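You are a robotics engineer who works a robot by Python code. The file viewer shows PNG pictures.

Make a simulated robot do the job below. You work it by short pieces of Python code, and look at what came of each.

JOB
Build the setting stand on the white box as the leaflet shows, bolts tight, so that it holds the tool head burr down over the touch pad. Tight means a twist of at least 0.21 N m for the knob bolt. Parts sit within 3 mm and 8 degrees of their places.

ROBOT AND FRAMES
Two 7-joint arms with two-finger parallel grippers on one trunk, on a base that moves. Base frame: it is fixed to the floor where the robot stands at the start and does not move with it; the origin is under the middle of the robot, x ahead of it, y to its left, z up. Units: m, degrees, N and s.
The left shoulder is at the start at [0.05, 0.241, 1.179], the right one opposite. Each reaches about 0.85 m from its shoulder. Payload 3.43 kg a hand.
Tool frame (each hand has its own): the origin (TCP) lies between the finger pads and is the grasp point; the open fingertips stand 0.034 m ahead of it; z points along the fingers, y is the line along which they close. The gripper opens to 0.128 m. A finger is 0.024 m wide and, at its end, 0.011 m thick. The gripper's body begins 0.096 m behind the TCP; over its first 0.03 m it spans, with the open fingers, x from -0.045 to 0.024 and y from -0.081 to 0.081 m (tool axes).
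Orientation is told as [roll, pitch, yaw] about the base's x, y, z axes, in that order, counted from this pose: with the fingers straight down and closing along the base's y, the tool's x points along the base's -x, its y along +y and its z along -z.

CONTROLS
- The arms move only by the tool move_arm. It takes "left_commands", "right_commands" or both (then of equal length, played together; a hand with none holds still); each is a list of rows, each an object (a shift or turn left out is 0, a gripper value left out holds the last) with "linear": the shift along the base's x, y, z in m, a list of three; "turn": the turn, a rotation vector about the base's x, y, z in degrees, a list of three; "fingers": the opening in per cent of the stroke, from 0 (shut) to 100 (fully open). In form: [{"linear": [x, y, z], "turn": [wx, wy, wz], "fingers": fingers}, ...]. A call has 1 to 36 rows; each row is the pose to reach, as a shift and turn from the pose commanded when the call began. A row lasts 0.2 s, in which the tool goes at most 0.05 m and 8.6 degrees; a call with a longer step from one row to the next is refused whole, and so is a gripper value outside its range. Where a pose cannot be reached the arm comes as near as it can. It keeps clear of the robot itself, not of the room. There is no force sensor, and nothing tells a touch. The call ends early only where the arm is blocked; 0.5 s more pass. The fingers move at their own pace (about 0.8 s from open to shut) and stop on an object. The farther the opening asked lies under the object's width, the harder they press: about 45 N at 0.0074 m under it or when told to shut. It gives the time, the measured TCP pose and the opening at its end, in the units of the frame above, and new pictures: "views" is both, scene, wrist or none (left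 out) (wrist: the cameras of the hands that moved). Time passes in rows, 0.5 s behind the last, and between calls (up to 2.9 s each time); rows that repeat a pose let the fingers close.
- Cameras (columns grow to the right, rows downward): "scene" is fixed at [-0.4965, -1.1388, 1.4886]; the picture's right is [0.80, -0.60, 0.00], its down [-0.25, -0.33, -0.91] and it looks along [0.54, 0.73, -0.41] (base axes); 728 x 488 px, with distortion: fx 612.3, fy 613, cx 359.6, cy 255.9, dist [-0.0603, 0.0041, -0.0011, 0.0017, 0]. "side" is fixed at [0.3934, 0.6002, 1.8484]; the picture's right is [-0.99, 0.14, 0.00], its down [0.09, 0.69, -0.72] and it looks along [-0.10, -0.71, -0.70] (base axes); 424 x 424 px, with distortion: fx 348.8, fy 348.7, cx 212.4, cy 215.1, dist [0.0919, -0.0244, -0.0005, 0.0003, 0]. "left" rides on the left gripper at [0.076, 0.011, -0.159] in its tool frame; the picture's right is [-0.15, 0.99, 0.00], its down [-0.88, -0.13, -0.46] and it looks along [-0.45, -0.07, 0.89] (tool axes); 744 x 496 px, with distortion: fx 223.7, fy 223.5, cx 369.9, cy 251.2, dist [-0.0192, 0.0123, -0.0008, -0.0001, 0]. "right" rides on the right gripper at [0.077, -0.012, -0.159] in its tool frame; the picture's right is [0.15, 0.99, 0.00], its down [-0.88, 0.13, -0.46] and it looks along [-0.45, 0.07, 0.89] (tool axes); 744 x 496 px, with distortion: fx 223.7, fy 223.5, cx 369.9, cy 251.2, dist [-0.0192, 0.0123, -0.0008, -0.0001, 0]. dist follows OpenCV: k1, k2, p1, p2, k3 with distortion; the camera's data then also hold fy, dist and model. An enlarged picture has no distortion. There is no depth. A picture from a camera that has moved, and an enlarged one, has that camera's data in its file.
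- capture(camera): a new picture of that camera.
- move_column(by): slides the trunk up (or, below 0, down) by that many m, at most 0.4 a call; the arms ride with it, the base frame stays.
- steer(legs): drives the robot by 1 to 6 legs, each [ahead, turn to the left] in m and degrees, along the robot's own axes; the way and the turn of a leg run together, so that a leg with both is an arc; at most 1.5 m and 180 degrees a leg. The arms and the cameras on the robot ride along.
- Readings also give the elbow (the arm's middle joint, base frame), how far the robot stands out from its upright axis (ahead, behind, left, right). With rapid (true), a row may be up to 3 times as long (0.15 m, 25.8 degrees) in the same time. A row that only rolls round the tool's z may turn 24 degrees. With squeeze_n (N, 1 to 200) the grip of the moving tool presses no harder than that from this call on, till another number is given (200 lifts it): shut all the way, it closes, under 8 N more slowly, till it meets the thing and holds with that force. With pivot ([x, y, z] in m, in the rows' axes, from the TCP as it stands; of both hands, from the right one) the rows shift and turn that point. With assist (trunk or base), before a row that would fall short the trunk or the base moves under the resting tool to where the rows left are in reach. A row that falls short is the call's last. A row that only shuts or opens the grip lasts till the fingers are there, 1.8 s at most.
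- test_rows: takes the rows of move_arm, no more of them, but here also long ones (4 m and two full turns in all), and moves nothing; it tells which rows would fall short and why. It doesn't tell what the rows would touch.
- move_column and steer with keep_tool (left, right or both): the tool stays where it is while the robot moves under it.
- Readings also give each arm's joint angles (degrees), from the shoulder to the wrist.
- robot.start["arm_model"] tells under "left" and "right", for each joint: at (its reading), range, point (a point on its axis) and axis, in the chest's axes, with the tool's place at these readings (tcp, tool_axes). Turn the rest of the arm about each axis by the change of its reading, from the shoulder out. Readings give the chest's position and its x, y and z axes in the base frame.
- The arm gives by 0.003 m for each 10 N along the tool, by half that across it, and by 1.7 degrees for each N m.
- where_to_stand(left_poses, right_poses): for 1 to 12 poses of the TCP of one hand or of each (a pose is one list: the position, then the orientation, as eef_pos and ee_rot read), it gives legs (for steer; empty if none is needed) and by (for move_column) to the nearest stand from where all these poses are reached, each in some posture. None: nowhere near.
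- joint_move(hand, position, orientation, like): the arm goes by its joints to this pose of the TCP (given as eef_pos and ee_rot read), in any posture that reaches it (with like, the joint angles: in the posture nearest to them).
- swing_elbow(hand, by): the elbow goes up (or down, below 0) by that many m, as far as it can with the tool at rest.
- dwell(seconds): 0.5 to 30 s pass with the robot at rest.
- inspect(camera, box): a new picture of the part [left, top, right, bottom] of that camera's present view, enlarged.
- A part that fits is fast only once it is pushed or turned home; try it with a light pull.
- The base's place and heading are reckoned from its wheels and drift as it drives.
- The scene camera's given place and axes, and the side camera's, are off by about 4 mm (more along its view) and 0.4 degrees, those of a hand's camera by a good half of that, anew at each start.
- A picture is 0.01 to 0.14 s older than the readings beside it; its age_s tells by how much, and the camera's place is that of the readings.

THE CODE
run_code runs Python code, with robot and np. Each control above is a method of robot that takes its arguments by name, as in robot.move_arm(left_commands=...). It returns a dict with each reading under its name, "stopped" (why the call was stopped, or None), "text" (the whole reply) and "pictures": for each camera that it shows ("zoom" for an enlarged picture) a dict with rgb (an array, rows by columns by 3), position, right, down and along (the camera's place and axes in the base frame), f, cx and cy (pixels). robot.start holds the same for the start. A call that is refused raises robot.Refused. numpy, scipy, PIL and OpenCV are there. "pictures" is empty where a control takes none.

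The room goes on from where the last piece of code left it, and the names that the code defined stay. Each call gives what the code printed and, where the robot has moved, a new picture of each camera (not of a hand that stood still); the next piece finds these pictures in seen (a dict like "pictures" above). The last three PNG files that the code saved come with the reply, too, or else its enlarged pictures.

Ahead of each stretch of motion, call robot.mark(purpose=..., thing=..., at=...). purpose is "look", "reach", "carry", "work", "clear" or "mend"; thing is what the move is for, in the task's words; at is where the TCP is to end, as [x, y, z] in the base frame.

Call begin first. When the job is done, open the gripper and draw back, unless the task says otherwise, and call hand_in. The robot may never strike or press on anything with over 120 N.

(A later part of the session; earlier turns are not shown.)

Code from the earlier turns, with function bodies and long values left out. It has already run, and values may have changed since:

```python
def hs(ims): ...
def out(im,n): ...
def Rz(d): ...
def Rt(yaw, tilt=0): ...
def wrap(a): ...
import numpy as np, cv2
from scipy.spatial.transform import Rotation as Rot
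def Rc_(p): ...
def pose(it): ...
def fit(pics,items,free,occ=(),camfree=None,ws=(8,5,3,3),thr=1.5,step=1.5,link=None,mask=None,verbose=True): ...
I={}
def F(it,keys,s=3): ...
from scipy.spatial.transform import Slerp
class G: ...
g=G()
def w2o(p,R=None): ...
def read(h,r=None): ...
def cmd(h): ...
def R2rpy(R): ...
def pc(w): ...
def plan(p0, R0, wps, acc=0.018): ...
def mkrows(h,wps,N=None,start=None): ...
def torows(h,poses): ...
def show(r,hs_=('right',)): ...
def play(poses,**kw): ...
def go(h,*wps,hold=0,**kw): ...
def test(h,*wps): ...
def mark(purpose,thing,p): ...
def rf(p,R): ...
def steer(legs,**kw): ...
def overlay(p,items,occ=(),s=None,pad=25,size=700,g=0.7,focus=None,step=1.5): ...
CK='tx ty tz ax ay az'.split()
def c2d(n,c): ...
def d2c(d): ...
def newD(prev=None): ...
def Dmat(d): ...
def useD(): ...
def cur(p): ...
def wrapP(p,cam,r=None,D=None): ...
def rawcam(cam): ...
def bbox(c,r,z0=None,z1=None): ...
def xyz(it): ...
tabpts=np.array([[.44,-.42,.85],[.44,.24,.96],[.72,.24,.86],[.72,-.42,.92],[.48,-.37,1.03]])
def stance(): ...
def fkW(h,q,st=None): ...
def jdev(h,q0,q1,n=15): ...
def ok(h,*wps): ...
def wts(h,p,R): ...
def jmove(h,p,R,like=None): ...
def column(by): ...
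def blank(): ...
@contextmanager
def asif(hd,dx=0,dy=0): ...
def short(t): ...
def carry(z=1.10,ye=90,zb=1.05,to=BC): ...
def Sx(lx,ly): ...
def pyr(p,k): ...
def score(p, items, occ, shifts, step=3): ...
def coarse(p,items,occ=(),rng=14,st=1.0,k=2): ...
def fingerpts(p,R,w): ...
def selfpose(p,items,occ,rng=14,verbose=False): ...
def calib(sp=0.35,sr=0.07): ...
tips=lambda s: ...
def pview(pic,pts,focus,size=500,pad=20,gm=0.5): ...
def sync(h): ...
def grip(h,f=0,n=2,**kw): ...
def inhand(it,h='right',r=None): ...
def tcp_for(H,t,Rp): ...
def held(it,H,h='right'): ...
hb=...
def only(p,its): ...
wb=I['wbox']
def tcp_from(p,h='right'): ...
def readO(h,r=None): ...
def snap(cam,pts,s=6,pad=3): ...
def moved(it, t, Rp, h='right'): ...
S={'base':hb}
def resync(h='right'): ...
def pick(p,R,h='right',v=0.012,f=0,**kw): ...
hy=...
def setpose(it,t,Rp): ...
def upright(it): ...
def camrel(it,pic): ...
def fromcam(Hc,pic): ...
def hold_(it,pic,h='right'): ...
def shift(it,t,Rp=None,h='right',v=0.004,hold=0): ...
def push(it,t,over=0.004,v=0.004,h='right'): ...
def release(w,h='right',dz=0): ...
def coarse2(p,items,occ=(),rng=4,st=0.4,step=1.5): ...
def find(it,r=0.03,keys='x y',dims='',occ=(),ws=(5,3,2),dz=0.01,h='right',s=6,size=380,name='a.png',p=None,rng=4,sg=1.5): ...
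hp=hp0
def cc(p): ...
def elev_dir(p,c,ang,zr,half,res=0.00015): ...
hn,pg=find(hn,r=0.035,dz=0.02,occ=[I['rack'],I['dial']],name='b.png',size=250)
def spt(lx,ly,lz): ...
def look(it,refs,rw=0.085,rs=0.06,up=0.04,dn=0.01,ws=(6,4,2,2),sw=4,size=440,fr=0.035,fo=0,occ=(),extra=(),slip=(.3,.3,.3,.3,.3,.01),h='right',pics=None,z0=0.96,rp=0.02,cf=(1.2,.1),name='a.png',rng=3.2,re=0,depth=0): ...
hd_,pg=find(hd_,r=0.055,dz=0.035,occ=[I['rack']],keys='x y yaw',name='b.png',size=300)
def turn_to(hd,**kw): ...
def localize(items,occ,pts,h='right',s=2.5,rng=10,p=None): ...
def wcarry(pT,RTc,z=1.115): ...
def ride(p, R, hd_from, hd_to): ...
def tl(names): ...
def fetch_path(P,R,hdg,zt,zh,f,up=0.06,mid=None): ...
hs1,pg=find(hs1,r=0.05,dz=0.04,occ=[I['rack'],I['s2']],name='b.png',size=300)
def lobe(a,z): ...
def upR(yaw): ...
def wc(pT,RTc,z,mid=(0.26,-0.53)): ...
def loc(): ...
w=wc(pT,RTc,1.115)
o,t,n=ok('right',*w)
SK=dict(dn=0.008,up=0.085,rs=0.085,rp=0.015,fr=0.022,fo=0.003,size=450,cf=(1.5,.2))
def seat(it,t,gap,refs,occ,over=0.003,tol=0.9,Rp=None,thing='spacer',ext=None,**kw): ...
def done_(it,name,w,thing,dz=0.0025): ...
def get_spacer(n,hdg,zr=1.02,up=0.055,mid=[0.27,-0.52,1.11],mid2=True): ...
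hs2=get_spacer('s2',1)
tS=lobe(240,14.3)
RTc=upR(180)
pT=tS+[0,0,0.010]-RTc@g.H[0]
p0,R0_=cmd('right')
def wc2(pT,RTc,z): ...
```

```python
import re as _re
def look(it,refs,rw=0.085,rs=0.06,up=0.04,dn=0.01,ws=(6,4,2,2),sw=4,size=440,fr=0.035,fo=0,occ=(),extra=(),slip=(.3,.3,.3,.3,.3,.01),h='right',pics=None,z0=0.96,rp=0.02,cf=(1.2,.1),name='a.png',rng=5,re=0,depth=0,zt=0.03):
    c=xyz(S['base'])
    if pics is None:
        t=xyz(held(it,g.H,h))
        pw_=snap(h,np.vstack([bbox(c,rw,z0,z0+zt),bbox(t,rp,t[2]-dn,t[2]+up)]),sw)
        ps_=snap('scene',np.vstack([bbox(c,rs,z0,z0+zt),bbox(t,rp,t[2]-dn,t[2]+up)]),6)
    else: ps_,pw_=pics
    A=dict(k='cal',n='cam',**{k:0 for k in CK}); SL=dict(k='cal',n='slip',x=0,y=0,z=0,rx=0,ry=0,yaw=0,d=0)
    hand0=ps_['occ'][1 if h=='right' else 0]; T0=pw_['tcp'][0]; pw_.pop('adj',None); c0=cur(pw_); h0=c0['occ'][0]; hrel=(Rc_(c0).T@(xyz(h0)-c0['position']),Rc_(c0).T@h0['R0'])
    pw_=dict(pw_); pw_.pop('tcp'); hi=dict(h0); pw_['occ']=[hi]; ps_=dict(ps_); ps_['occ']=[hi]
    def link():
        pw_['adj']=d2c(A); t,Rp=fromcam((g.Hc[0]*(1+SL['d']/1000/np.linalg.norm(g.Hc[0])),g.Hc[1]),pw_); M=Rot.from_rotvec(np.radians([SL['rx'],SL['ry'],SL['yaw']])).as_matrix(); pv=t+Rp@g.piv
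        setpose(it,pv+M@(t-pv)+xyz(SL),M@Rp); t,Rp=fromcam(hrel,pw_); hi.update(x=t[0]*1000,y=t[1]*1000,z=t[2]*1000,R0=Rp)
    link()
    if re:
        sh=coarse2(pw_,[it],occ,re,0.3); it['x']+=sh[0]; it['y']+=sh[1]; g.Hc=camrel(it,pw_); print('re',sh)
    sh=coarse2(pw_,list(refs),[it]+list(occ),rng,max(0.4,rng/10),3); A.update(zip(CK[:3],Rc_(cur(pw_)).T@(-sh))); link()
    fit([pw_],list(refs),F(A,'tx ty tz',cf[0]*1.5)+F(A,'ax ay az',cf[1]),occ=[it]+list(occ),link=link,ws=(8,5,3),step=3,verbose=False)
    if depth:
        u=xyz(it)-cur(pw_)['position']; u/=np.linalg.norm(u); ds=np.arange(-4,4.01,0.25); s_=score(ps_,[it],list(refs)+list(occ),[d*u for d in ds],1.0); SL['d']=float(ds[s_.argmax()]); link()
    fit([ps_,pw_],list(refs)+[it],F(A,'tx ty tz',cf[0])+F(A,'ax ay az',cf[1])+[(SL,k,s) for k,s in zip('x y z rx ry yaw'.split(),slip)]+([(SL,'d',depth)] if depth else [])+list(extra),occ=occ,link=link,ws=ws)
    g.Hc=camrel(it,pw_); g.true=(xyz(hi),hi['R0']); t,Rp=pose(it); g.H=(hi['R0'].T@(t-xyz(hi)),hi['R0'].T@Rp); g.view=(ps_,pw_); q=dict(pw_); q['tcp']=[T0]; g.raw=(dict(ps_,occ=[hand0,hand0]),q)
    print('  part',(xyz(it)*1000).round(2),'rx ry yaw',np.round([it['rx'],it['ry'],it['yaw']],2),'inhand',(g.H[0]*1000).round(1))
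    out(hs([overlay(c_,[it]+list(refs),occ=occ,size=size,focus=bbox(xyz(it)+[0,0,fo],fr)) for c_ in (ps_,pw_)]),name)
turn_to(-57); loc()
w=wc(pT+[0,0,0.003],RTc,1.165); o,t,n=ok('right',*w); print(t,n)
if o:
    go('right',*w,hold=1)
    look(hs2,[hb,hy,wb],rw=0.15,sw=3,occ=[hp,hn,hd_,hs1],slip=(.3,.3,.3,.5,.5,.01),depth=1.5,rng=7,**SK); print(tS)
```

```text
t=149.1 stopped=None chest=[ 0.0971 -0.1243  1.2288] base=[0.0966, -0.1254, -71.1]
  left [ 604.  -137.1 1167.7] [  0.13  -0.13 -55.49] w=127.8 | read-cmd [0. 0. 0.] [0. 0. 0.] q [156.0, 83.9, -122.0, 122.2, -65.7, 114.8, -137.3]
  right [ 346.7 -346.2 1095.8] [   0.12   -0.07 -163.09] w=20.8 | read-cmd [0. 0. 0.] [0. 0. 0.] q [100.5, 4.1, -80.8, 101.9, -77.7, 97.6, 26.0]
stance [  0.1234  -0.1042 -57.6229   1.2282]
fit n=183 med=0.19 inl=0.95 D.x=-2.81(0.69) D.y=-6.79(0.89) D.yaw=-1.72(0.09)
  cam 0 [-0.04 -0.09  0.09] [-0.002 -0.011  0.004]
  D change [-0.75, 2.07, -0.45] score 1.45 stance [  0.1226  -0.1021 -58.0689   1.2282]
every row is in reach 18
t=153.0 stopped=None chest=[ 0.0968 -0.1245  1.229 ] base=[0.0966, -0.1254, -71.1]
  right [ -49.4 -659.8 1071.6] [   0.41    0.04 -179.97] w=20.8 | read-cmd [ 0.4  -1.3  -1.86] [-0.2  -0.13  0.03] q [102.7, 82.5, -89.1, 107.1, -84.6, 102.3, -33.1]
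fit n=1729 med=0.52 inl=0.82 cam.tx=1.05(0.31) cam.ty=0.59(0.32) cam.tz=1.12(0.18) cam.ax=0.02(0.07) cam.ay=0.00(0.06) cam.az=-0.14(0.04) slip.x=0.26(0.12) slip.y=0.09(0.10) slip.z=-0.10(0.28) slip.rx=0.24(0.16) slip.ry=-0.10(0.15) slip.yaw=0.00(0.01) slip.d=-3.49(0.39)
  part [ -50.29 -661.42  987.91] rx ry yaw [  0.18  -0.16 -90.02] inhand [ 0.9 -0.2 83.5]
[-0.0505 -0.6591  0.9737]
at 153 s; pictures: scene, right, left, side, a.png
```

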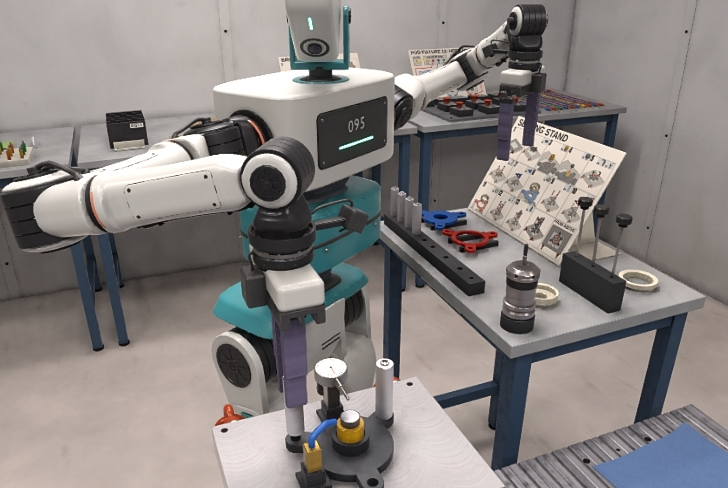

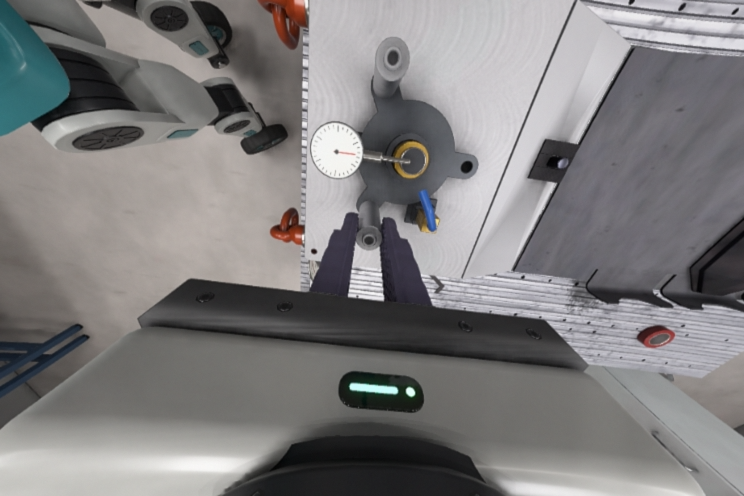

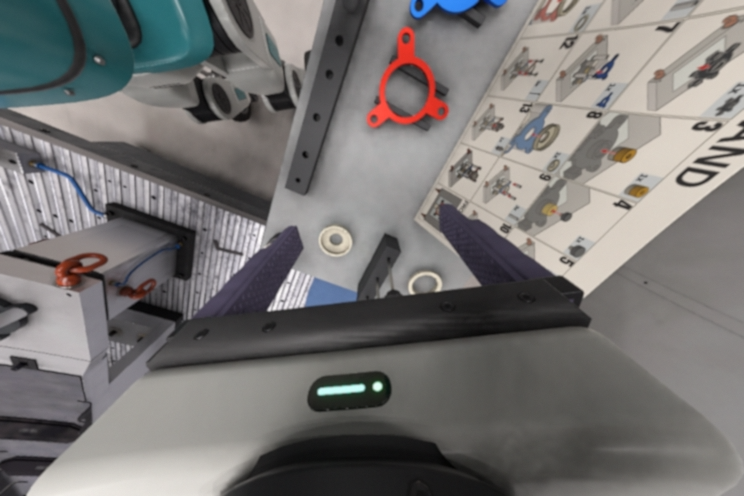

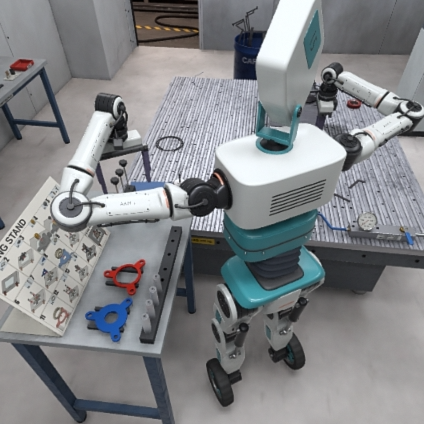

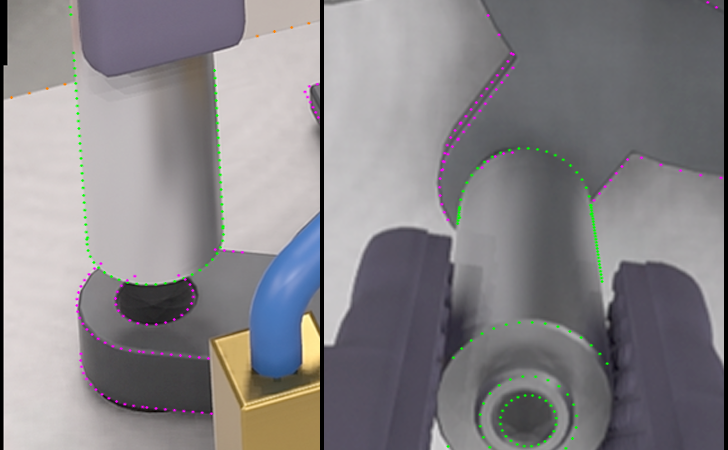

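```python
SK['size']=330
seat(hs2,tS,0.0058,[hb,hy,wb],[hp,hn,hd_,hs1],rw=0.15,sw=3,**SK)
```

```text
t=153.8 stopped=None chest=[ 0.0969 -0.1245  1.229 ] base=[0.0966, -0.1254, -71.1]
  right [ -49.4 -656.3 1064.8] [   0.31    0.04 -179.97] w=20.8 | read-cmd [ 0.36 -0.43 -0.25] [ 0.09 -0.29  0.03] q [101.8, 83.1, -89.5, 108.1, -85.0, 101.2, -32.8]
fit n=1706 med=0.52 inl=0.81 cam.tx=2.49(0.28) cam.ty=1.82(0.32) cam.tz=1.53(0.16) cam.ax=-0.02(0.07) cam.ay=0.06(0.06) cam.az=-0.15(0.04) slip.x=0.04(0.10) slip.y=-0.05(0.10) slip.z=-0.12(0.19) slip.rx=-0.03(0.13) slip.ry=0.05(0.13) slip.yaw=0.00(0.01)
  part [ -50.36 -658.64  979.77] rx ry yaw [  0.21  -0.04 -90.04] inhand [ 0.9 -0.1 83.6]
err [0.1084 0.4379]
t=154.7 stopped=None chest=[ 0.097  -0.1242  1.2291] base=[0.0966, -0.1254, -71.1]
  right [ -49.9 -657.7 1058.5] [   0.31    0.04 -179.97] w=20.8 | read-cmd [-0.01 -1.44  2.52] [ 0.09 -0.29  0.03] q [101.0, 83.3, -89.8, 108.1, -85.4, 100.2, -33.1]
fit n=1679 med=0.45 inl=0.86 cam.tx=1.82(0.27) cam.ty=2.08(0.28) cam.tz=0.51(0.14) cam.ax=0.06(0.06) cam.ay=0.09(0.06) cam.az=-0.10(0.04) slip.x=0.07(0.11) slip.y=0.03(0.10) slip.z=0.02(0.23) slip.rx=0.05(0.16) slip.ry=0.02(0.15) slip.yaw=0.00(0.10) base.x=8.70(0.04) base.y=-692.53(0.05) base.yaw=-89.87(0.04)
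  part [ -50.17 -659.08  974.01] rx ry yaw [  0.31  -0.09 -90.02] inhand [ 0.9 -0.2 83.6]
end err [ 0.2969 -0.005   0.3095]
at 155 s; pictures: scene, right, side, a.png, b.png
```

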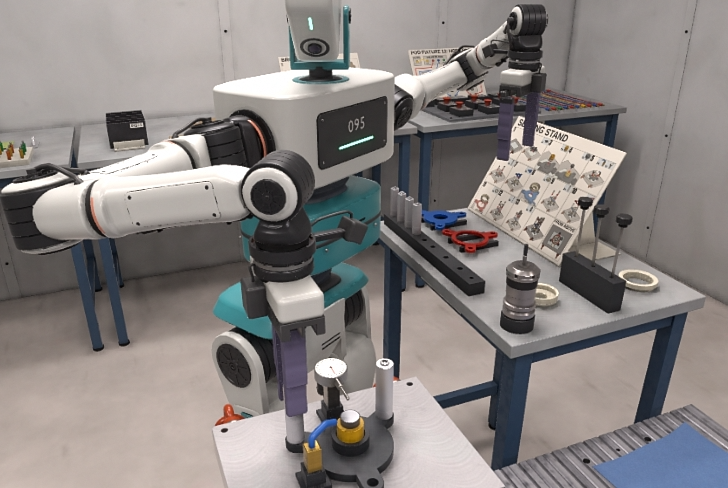

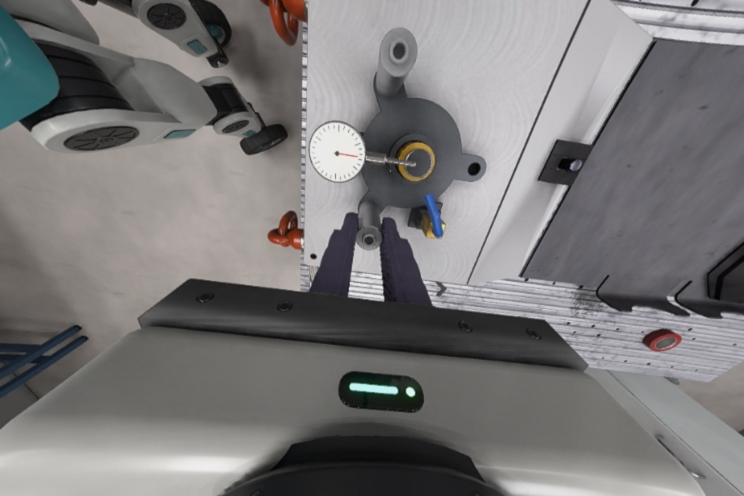

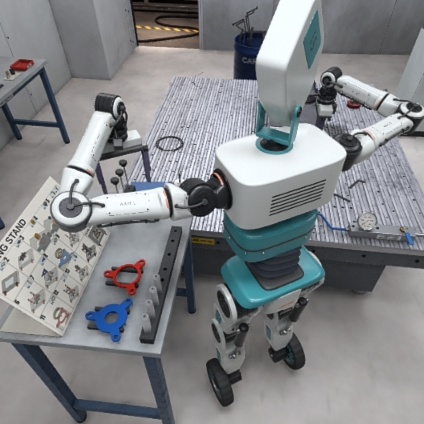

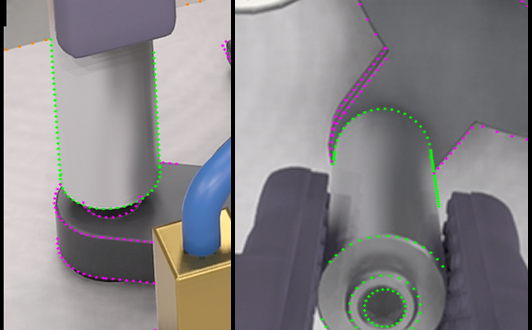

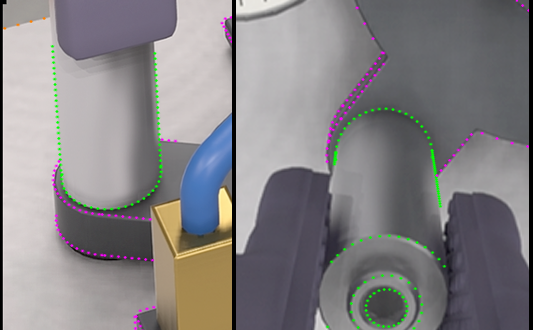

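```python
done_(hs2,'s2',0.036,'spacer')
hs3=get_spacer('s3',8,zr=1.075,up=0.075,mid=[0.22,-0.53,1.125],mid2=False)
tS=lobe(0,14.3); RTc=upR(180); pT=tS+[0,0,0.013]-RTc@g.H[0]; p0,R0_=cmd('right')
mark('carry','spacer',pT-[0,0,0.013])
go('right',dict(p=p0+[0,0,0.012],v=0.006,r=0.004),dict(p=p0+[0,0,0.07],r=0.04),dict(p=p0+[-0.03,-0.07,0.135],R=Rt(255)))
for hdg in (-35,-42,-50,-57):
    with asif(hdg): o,t,n=ok('right',*wc(pT,RTc,1.12,(0.22,-0.68)),dict(p=pT-[0,0,.018]),dict(p=pT+[0,0,.05])); print(hdg,short(t))
    if o: break
assert o
turn_to(hdg); loc()
w=wc(pT,RTc,1.12,(0.22,-0.68)); o,t,n=ok('right',*w); print(t,n)
if o:
    go('right',*w,hold=1); SK['size']=420
    look(hs3,[hb,hy,wb],rw=0.15,sw=3,occ=[hp,hn,hd_,hs1,hs2],slip=(.3,.3,.3,.5,.5,.01),depth=1.5,rng=7,**SK); print(tS)
```

```text
t=155.6 stopped=None chest=[ 0.0969 -0.1244  1.229 ] base=[0.0966, -0.1254, -71.1]
  right [ -50.7 -657.4 1059.4] [   0.31    0.04 -179.97] w=35.6 | read-cmd [-0.81 -1.11  0.92] [ 0.09 -0.29  0.03] q [101.0, 83.2, -89.7, 108.0, -85.5, 100.2, -33.2]
t=159.2 stopped=None chest=[ 0.0975 -0.1237  1.2277] base=[0.0966, -0.1254, -71.1]
  right [ 417.  -359.3 1076.1] [  -0.07   -0.07 -156.17] w=37.9 | read-cmd [-0.68  1.16  1.14] [ 0.04  0.09 -0.1 ] q [104.6, -6.6, -90.1, 81.6, -75.3, 90.4, 6.1]
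t=162.5 stopped=None chest=[ 0.0974 -0.1239  1.2277] base=[0.0976, -0.1216, -7.7]
  left [ 381.   304.5 1166.3] [ 0.18 -0.14  6.13] w=127.8 | read-cmd [0. 0. 0.] [0. 0. 0.] q [156.0, 83.9, -121.9, 122.2, -65.6, 114.8, -137.2]
  right [ 484.7   44.  1075.4] [ -0.06  -0.01 -92.67] w=37.9 | read-cmd [0. 0. 0.] [0. 0. 0.] q [104.5, -6.5, -90.1, 81.9, -75.4, 90.2, 6.2]
stance [ 0.1227 -0.1017  6.7893  1.2271]
fit n=1331 med=0.31 inl=0.89 D.x=-3.32(0.63) D.y=-7.81(0.70) D.yaw=-0.07(0.07)
  cam 0 [ 0.01 -0.11  0.25] [-0.007 -0.004 -0.006]
  D change [-0.51, -1.02, 0.19] score 1.88 stance [ 0.1222 -0.1028  6.9805  1.2271]
fit n=206 med=0.37 inl=0.92 s3.x=478.57(0.05) s3.y=62.43(0.08)
t=165.1 stopped=None chest=[ 0.0974 -0.1237  1.2277] base=[0.0976, -0.1216, -7.7]
  right [477.4  60.6 964.7] [ -0.16  -0.01 -90.12] w=21.0 | read-cmd [-1.12 -1.82  0.69] [-0.01  0.16 -0.12] q [94.4, -8.6, -99.5, 82.4, -84.0, 80.5, 7.0]
fit n=111 med=0.62 inl=0.76 s3.x=478.09(0.06) s3.y=60.92(0.08)
in hand [-0.0463  0.5734 84.9173] 0.021
t=167.0 stopped=None chest=[ 0.0974 -0.1237  1.2277] base=[0.0976, -0.1216, -7.7]
  right [ 449.1   -6.6 1099.9] [  -0.26   -0.   -104.92] w=21.0 | read-cmd [0.5  0.95 0.88] [0.07 0.25 0.08] q [108.1, 4.1, -87.4, 98.9, -71.3, 90.8, 27.1]
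-35 every row is in reach
t=169.4 stopped=None chest=[ 0.0975 -0.1235  1.2277] base=[0.0963, -0.1246, -49.2]
  left [ 580.2   45.3 1167. ] [  0.21  -0.14 -33.62] w=127.8 | read-cmd [0. 0. 0.] [0. 0. 0.] q [155.8, 83.9, -121.8, 122.2, -65.6, 114.7, -137.2]
  right [ 429.7 -245.1 1100.6] [  -0.27   -0.17 -146.62] w=21.0 | read-cmd [0. 0. 0.] [0. 0. 0.] q [108.1, 4.2, -87.5, 99.0, -71.4, 90.8, 27.5]
stance [  0.1223  -0.1023 -35.474    1.2271]
fit n=460 med=0.23 inl=0.95 D.x=-2.89(0.64) D.y=-6.81(0.84) D.yaw=-1.03(0.07)
  cam 0 [ 0.02 -0.45  0.89] [-0.009 -0.038 -0.021]
  D change [0.43, 1.0, -0.01] score 1.92 stance [  0.1227  -0.1013 -35.4794   1.2271]
every row is in reach 19
t=173.7 stopped=None chest=[ 0.0983 -0.1252  1.2322] base=[0.0962, -0.1246, -49.2]
  right [   8.1 -758.9 1072.5] [ -0.09  -0.26 179.92] w=21.0 | read-cmd [-0.77  1.29  0.92] [-0.05  0.27 -0.08] q [97.7, 102.3, -82.1, 95.8, -90.2, 105.6, -42.0]
fit n=1525 med=0.53 inl=0.85 cam.tx=0.36(0.30) cam.ty=1.20(0.31) cam.tz=1.74(0.25) cam.ax=-0.01(0.08) cam.ay=0.02(0.06) cam.az=-0.12(0.04) slip.x=0.37(0.13) slip.y=0.05(0.11) slip.z=-0.14(0.28) slip.rx=0.27(0.20) slip.ry=-0.06(0.15) slip.yaw=0.00(0.01) slip.d=-1.14(0.42)
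  part [   8.29 -761.35  987.28] rx ry yaw [  0.11   0.14 -89.79] inhand [ 0.7  0.2 84. ]
[ 0.0088 -0.7605  0.9737]
at 174 s; pictures: scene, right, left, side, b.png, a.png
```

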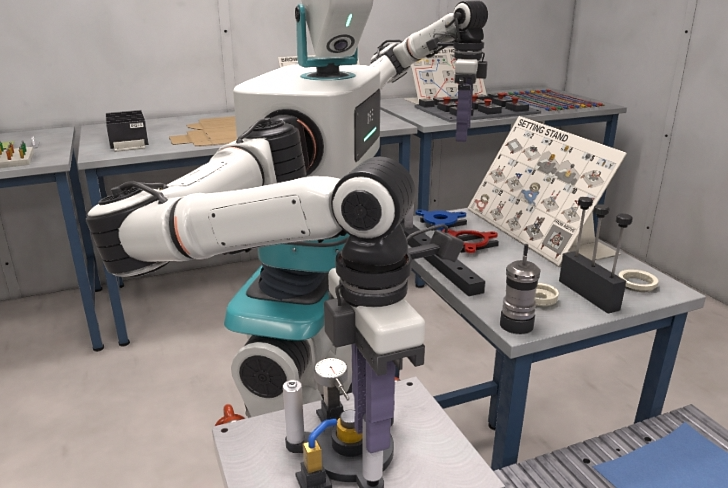

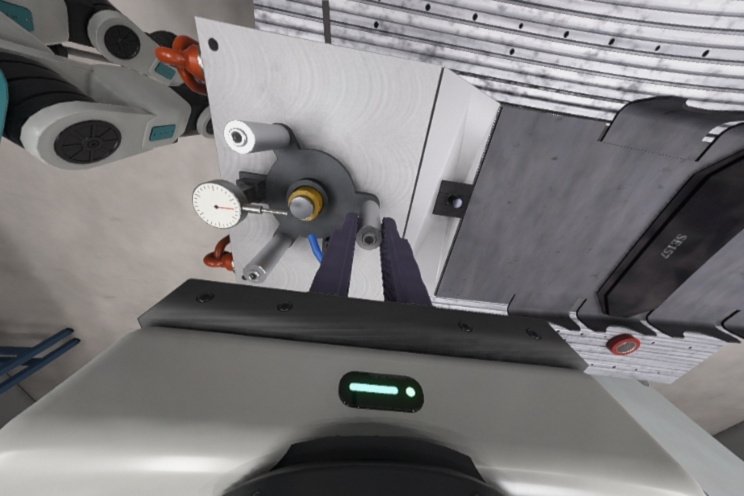

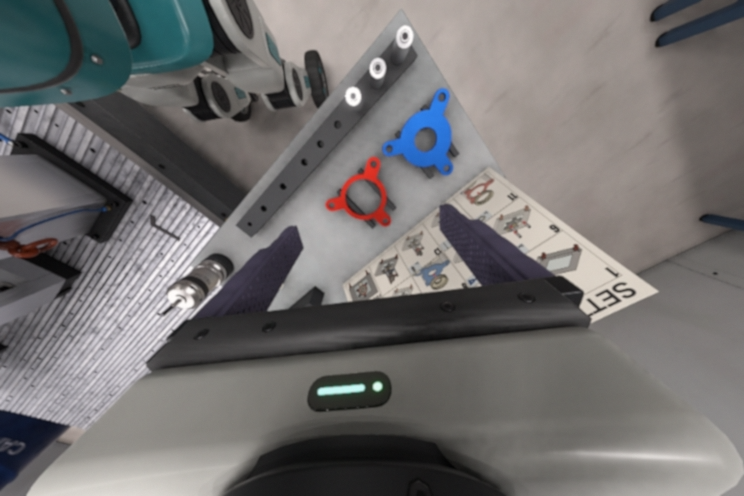

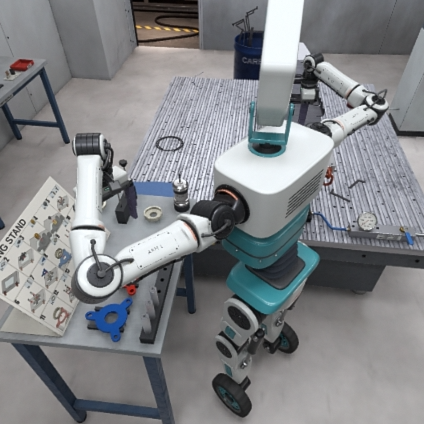

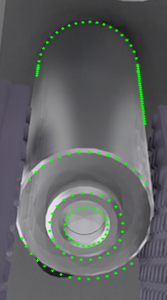

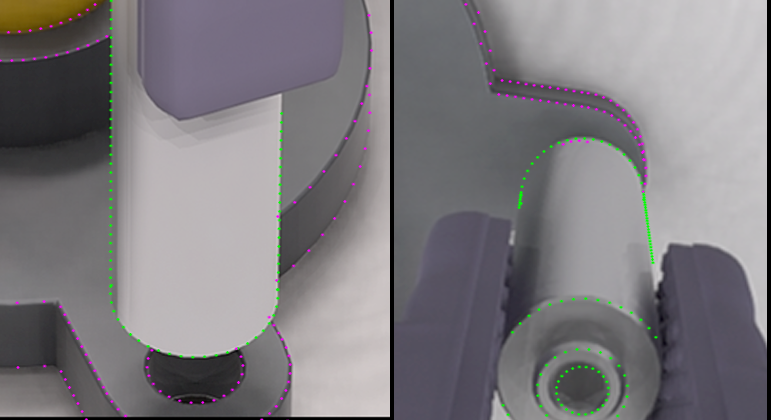

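```python
SK['size']=330
r_=seat(hs3,tS,0.0058,[hb,hy,wb],[hp,hn,hd_,hs1,hs2],rw=0.15,sw=3,**SK)
ps_,pw_=g.view; pw3=dict(snap('right',bbox(xyz(hb),0.085,0.96,1.06),4),adj=pw_['adj']); ps3=snap('scene',bbox(xyz(hb),0.085,0.96,1.06),6)
for it in(hs1,hs2): it.update(z=974.0)
fit([ps3,pw3],[hs1,hs2],F(hs1,'x y',.7)+F(hs1,'rx ry',.3)+F(hs2,'x y',.7)+F(hs2,'rx ry',.3)+F(hs1,'h l',.5)+F(hs2,'h l',.5),occ=[hb,hy,hp,hn,hd_,hs3],ws=(5,3,2))
print(lobe(120,14.3),lobe(240,14.3))
out(hs([overlay(p,[hs1,hs2,hs3],occ=[hb,hy,hp,hn,hd_],size=600) for p in(ps3,pw3)]),'c.png')
```

```text
t=174.4 stopped=None chest=[ 0.0982 -0.1252  1.2322] base=[0.0963, -0.1246, -49.2]
  right [   7.8 -758.2 1063.9] [  0.01  -0.26 179.92] w=21.0 | read-cmd [-1.47  0.93  0.1 ] [-0.04  0.41 -0.08] q [97.0, 102.7, -83.0, 96.4, -90.2, 104.0, -41.8]
fit n=1512 med=0.49 inl=0.84 cam.tx=0.39(0.28) cam.ty=1.76(0.28) cam.tz=-0.14(0.21) cam.ax=0.04(0.07) cam.ay=0.10(0.06) cam.az=-0.15(0.04) slip.x=0.11(0.11) slip.y=0.02(0.10) slip.z=-0.08(0.20) slip.rx=0.07(0.15) slip.ry=0.02(0.12) slip.yaw=0.00(0.01)
  part [   9.18 -760.67  979.21] rx ry yaw [  0.15   0.14 -89.77] inhand [ 0.8  0.1 84. ]
err [ 0.3298 -0.1427]
t=175.4 stopped=None chest=[ 0.0978 -0.1241  1.2321] base=[0.0962, -0.1246, -49.2]
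  right [   8.1 -759.  1058.9] [  0.01  -0.16 179.92] w=21.0 | read-cmd [-0.76  0.06  3.61] [-0.04  0.31 -0.08] q [96.4, 102.9, -83.6, 96.4, -90.2, 102.8, -42.0]
fit n=1475 med=0.45 inl=0.85 cam.tx=1.91(0.28) cam.ty=0.81(0.29) cam.tz=1.19(0.22) cam.ax=0.08(0.07) cam.ay=0.02(0.06) cam.az=-0.06(0.04) slip.x=-0.07(0.12) slip.y=0.06(0.10) slip.z=0.06(0.32) slip.rx=0.12(0.18) slip.ry=-0.07(0.14) slip.yaw=-0.00(0.10) base.x=8.76(0.04) base.y=-692.76(0.06) base.yaw=-89.89(0.04)
  part [   8.91 -761.1   974.02] rx ry yaw [  0.23   0.04 -89.8 ] inhand [ 0.8 -0.  84. ]
end err [ 0.063  -0.5678  0.3235]
fit n=490 med=0.25 inl=0.88 s1.x=67.43(0.08) s1.y=-658.68(0.14) s1.rx=0.15(0.16) s1.ry=-0.01(0.08) s2.x=-50.23(0.08) s2.y=-659.18(0.11) s2.rx=0.04(0.15) s2.ry=-0.08(0.09) s1.h=78.50(0.33) s1.l=3.61(0.22) s2.h=78.78(0.22) s2.l=3.74(0.24)
[ 0.0676 -0.6586  0.9737] [-0.0502 -0.6589  0.9737]
at 175 s; pictures: scene, right, side, a.png, b.png, c.png
```

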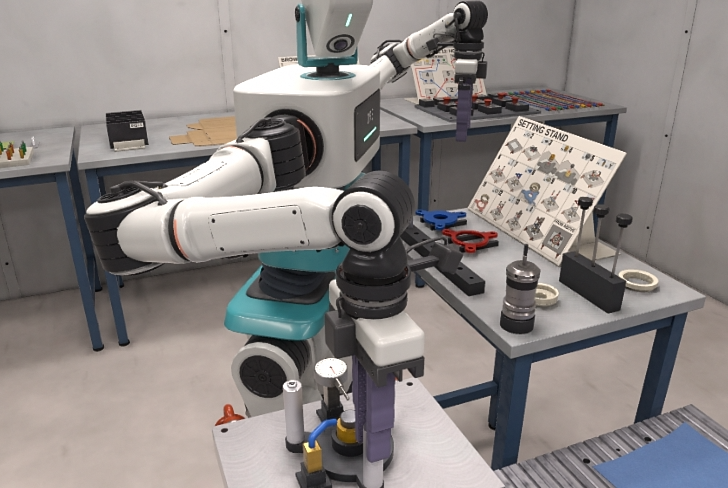

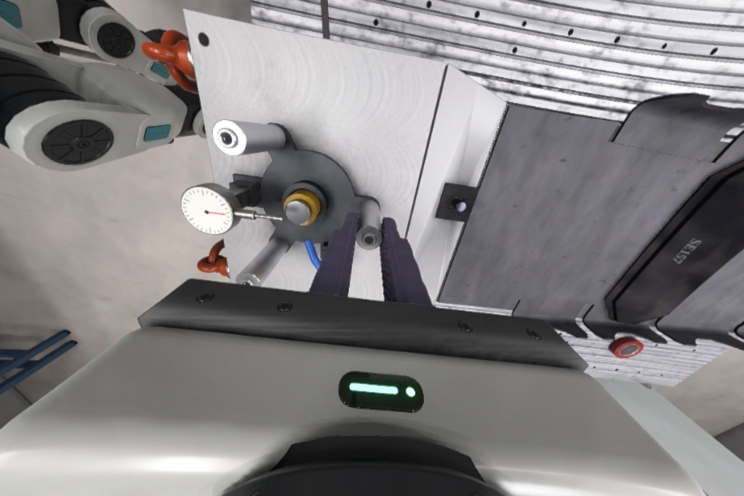

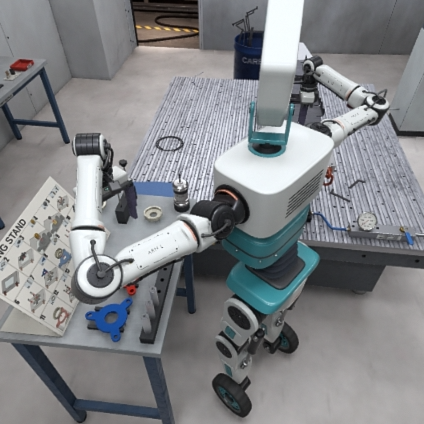

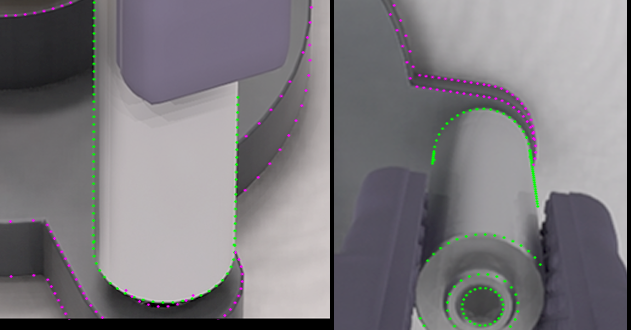

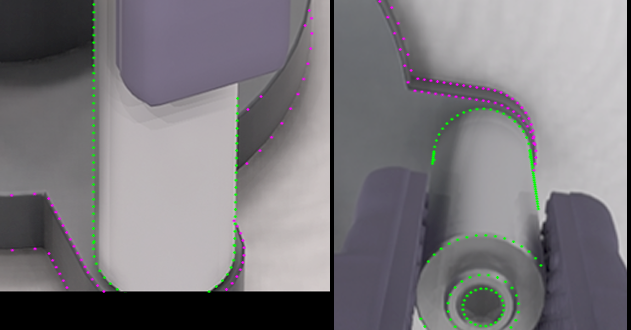

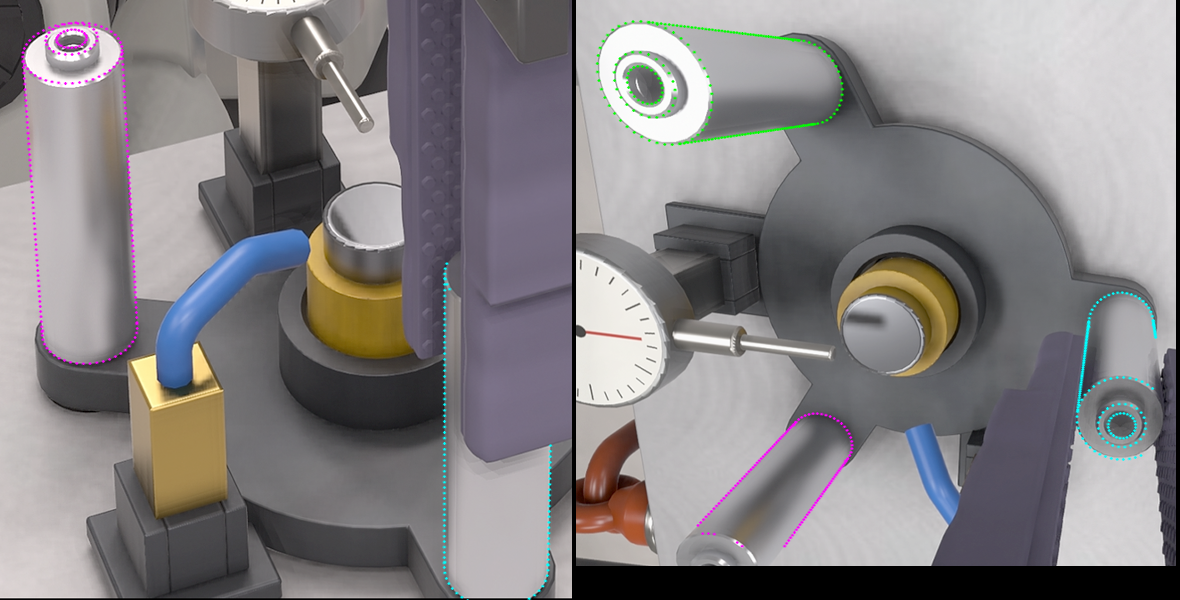

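```python
done_(hs3,'s3',0.036,'spacer')
I['blue'].update(z=863.2,t=8,R=46.8,ri=20.5,L=68,lw=12.8,lh=6.4,yaw=0); I['red'].update(z=863.9,t=8,R=46.8,ri=37.5,L=68,lw=12.8,lh=6.4,yaw=0)
U=xyz(I['blue']); mark('reach','blue plate',[U[0],U[1],0.894])
w=fetch_path(U+[-0.05,-0.03,0],Rt(180),28,1.11,0,pc(0.11),up=0.06,mid=[0.25,-0.64,1.115])
o,t,n=ok('right',*w); assert o,t
go('right',*w); turn_to(28); loc()
w=[dict(p=[U[0],U[1],1.0],R=Rt(180),r=0.05),dict(p=[U[0],U[1],0.925],v=0.025)]
o,t,n=ok('right',*w,dict(p=[U[0],U[1],0.89])); print(t,n)
if o:
    go('right',*w)
    hu,p1=find(I['blue'],r=0.085,dz=0.004,keys='x y yaw',dims='R ri lh lw',s=4,size=600)
```

```text
t=176.3 stopped=None chest=[ 0.0977 -0.1246  1.2319] base=[0.0963, -0.1246, -49.2]
  right [   9.2 -760.4 1058.6] [ -0.29   0.04 179.92] w=35.8 | read-cmd [ 0.3  -1.33  0.81] [ 0.26  0.11 -0.08] q [96.4, 102.6, -83.5, 95.8, -89.8, 103.0, -42.3]
t=180.3 stopped=None chest=[ 0.098  -0.1244  1.2289] base=[0.0962, -0.1246, -49.2]
  right [ 524.8 -382.9 1110.9] [  0.07  -0.07 116.72] w=110.3 | read-cmd [-0.51 -0.52  0.92] [0.03 0.09 0.2 ] q [101.5, 6.7, -84.7, 71.6, -81.0, 99.8, 94.0]
t=183.6 stopped=None chest=[ 0.098  -0.1247  1.2289] base=[0.0981, -0.1266, 11.9]
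  left [ 222.3  368.7 1165.2] [ 0.17 -0.13 26.62] w=127.8 | read-cmd [0. 0. 0.] [0. 0. 0.] q [155.6, 83.9, -121.6, 122.2, -65.6, 114.7, -137.2]
  right [ 563.9  114.  1109.9] [  0.11   0.14 177.52] w=110.3 | read-cmd [0. 0. 0.] [0. 0. 0.] q [101.5, 6.7, -84.8, 71.8, -81.0, 99.8, 94.5]
stance [ 0.1234 -0.1024 27.0259  1.2283]
fit n=1703 med=0.27 inl=0.93 D.x=-4.37(0.66) D.y=-6.04(0.74) D.yaw=0.41(0.06)
  cam 0 [ 0.02 -0.2   0.4 ] [ 0.03  -0.048 -0.027]
  D change [-1.48, 0.77, 0.04] score 1.82 stance [ 0.1219 -0.1016 27.0637  1.2283]
every row is in reach 9
t=185.5 stopped=None chest=[ 0.0979 -0.1245  1.229 ] base=[0.0981, -0.1266, 11.9]
  right [603.  163.8 926.4] [ -0.19   0.04 179.86] w=110.3 | read-cmd [-0.35  1.3   1.35] [ 0.19 -0.04 -0.14] q [84.5, -2.0, -94.3, 51.3, -91.6, 83.2, 80.8]
fit n=510 med=0.39 inl=0.88 blue.x=602.95(0.04) blue.y=162.42(0.04) blue.yaw=-0.16(0.04) blue.R=46.76(0.07) blue.ri=20.74(0.07) blue.lh=6.61(0.08) blue.lw=12.79(0.05)
at 186 s; pictures: scene, right, left, side, a.png
```

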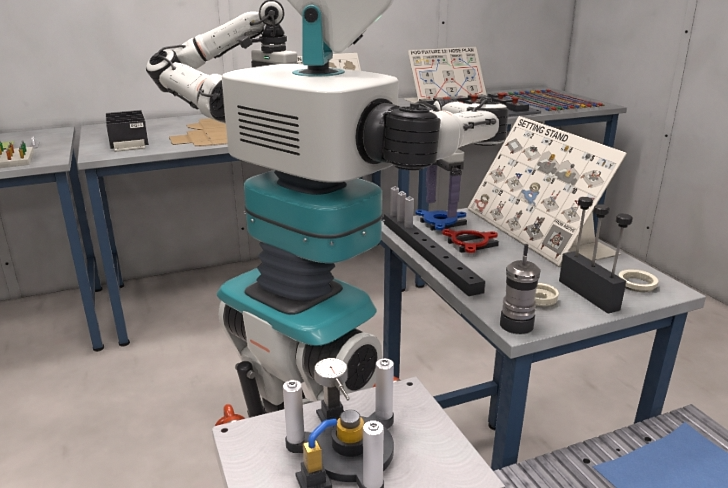

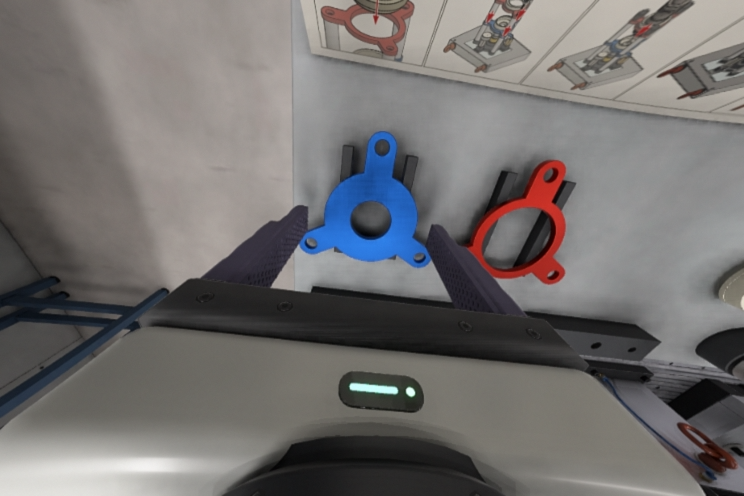

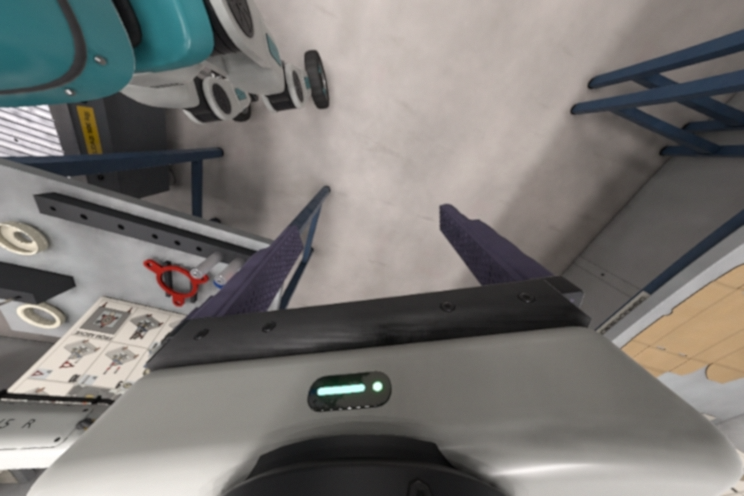

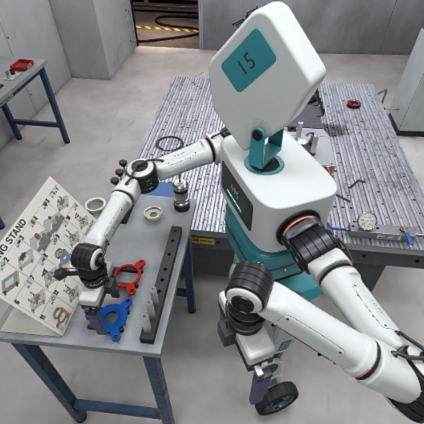

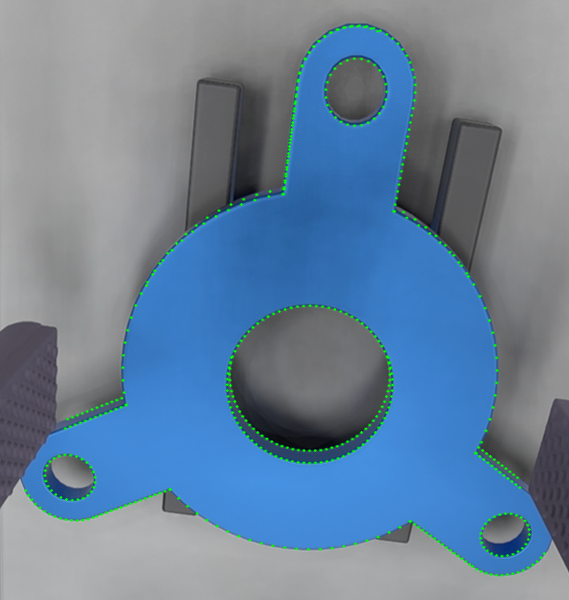

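```python
pick([hu['x']/1000+0.003,hu['y']/1000,0.8935],Rt(180),v=0.014)
hu,pg=find(hu,r=0.085,dz=0.004,keys='x y yaw',s=4,name='b.png',size=300); hold_(hu,pg); print('in hand',g.H[0]*1000); g.left.remove('blue'); g.it=hu
ps3=snap('scene',bbox(xyz(hb),0.085,0.96,1.06),6)
for it in(hs1,hs2,hs3): it.update(z=974.0,h=78.6,l=3.7,rx=0,ry=0)
fit([ps3],[hs1,hs2,hs3,hb],[f for it in(hs1,hs2,hs3) for f in F(it,'x y',.4)]+F(hb,'x y yaw',.5),occ=[hy,hp,hn,hd_],ws=(4,3,2))
def seatpose(sps):
    P=np.array([xyz(s)+pose(s)[1][:,2]*s['h']/1000 for s in sps]); c=P.mean(0); a=np.degrees(np.arctan2(P[:,1]-c[1],P[:,0]-c[0])); yaw=-90+np.mean(wrap(a-np.array([30,150,-90]))); return c,yaw,np.linalg.norm(P-c,axis=1)*1000
tU,yU,rr=seatpose([hs1,hs2,hs3]); print(tU,yU,rr)
pT,RTc=tcp_for(g.H,tU+[0,0,0.013],Rz(yU)); p0,R0_=cmd('right')
mark('carry','blue plate',pT-[0,0,0.013])
w=[dict(p=p0+[0,0,0.02],v=0.012,r=0.01),dict(p=p0+[0,0,0.12],r=0.05),dict(p=p0+[-0.11,-0.10,0.235],R=Rt(175))]
o,t,n=ok('right',*w); assert o,t
go('right',*w)
for hdg in (-45,-52,-58,-64):
    with asif(hdg): o,t,n=ok('right',*wc(pT,RTc,1.135,(0.2,-0.62)),dict(p=pT-[0,0,.018]),dict(p=pT+[0,0,.04])); print(hdg,short(t))
    if o: break
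assert o
hdg-=3
turn_to(hdg); loc()
w=wc(pT,RTc,1.135,(0.2,-0.62)); o,t,n=ok('right',*w); print(t,n)
PK=dict(dn=0.008,up=0.012,rs=0.085,rp=0.085,fr=0.075,fo=0,size=620,cf=(1.5,.2),rw=0.15,sw=3)
if o:
    go('right',*w,hold=1)
    look(hu,[hb,wb,hs1,hs2,hs3],occ=[hp,hn,hd_,hy],slip=(.3,.3,.3,.7,.7,.3),depth=1.5,rng=7,**PK); print(tU,yU)
```

```text
t=187.6 stopped=None chest=[ 0.0979 -0.1245  1.2289] base=[0.0981, -0.1266, 11.9]
  right [604.  162.4 895.1] [  -0.19    0.14 -179.84] w=93.2 | read-cmd [-1.95  0.02  1.56] [ 0.19 -0.14  0.16] q [81.6, -2.2, -95.9, 50.5, -93.2, 80.3, 80.3]
fit n=396 med=0.48 inl=0.87 blue.x=602.01(0.05) blue.y=162.47(0.05) blue.yaw=-0.12(0.05)
in hand [-1.9872  0.0818 31.3117]
fit n=972 med=0.39 inl=0.85 s1.x=67.40(0.07) s1.y=-658.62(0.12) s2.x=-50.29(0.05) s2.y=-659.15(0.12) s3.x=8.90(0.06) s3.y=-761.04(0.12) base.x=8.61(0.04) base.y=-692.83(0.06) base.yaw=-89.78(0.04)
[ 0.0087 -0.6929  1.0526] -89.77442713550165 [68.0223 67.9547 68.1054]
t=190.0 stopped=None chest=[ 0.0979 -0.1245  1.2289] base=[0.0981, -0.1266, 11.9]
  right [ 494.1   63.5 1129.2] [  0.31   0.34 175.36] w=93.2 | read-cmd [-1.85  1.12  0.7 ] [-0.34 -0.31  0.36] q [103.8, 16.1, -81.4, 95.2, -75.6, 101.2, 113.2]
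-45 every row is in reach
t=193.6 stopped=None chest=[ 0.0982 -0.1244  1.2289] base=[0.0995, -0.1228, -60.9]
  left [ 602.   -46.4 1165. ] [  0.22  -0.14 -44.94] w=127.8 | read-cmd [0. 0. 0.] [0. 0. 0.] q [155.5, 83.9, -121.5, 122.2, -65.7, 114.7, -137.3]
  right [ 389.4 -409.6 1127.7] [  0.26   0.22 101.86] w=93.2 | read-cmd [0. 0. 0.] [0. 0. 0.] q [103.8, 16.0, -81.6, 95.1, -75.6, 101.2, 113.6]
stance [  0.1221  -0.1012 -47.4107   1.2283]
fit n=503 med=0.27 inl=0.84 D.x=-2.52(0.80) D.y=-8.01(0.70) D.yaw=-1.33(0.06)
  cam 0 [-0.01  0.09 -0.18] [-0.009  0.009  0.007]
  D change [1.85, -1.97, -0.07] score 1.78 stance [  0.124   -0.1032 -47.4796   1.2283]
every row is in reach 14
t=196.9 stopped=None chest=[ 0.0979 -0.1246  1.2285] base=[0.0995, -0.1228, -61.0]
  right [   9.3 -695.2 1096.3] [-0.04  0.21 90.62] w=93.2 | read-cmd [ 0.56 -0.39 -0.59] [-0.02  0.09  0.08] q [101.5, 87.3, -82.5, 104.4, -84.8, 108.1, 59.5]
fit n=2138 med=0.41 inl=0.87 cam.tx=3.10(0.23) cam.ty=-1.51(0.29) cam.tz=1.15(0.17) cam.ax=-0.14(0.06) cam.ay=-0.10(0.04) cam.az=0.08(0.04) slip.x=0.07(0.05) slip.y=-0.06(0.12) slip.z=-0.07(0.27) slip.rx=-0.24(0.09) slip.ry=-0.05(0.09) slip.yaw=0.09(0.05) slip.d=-2.10(0.33)
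  part [   6.51 -694.29 1065.72] rx ry yaw [ -0.11   0.06 -89.64] inhand [-1.1 -0.1 29.4]
[ 0.0087 -0.6929  1.0526] -89.77442713550165
at 197 s; pictures: scene, right, left, side, b.png, a.png
```

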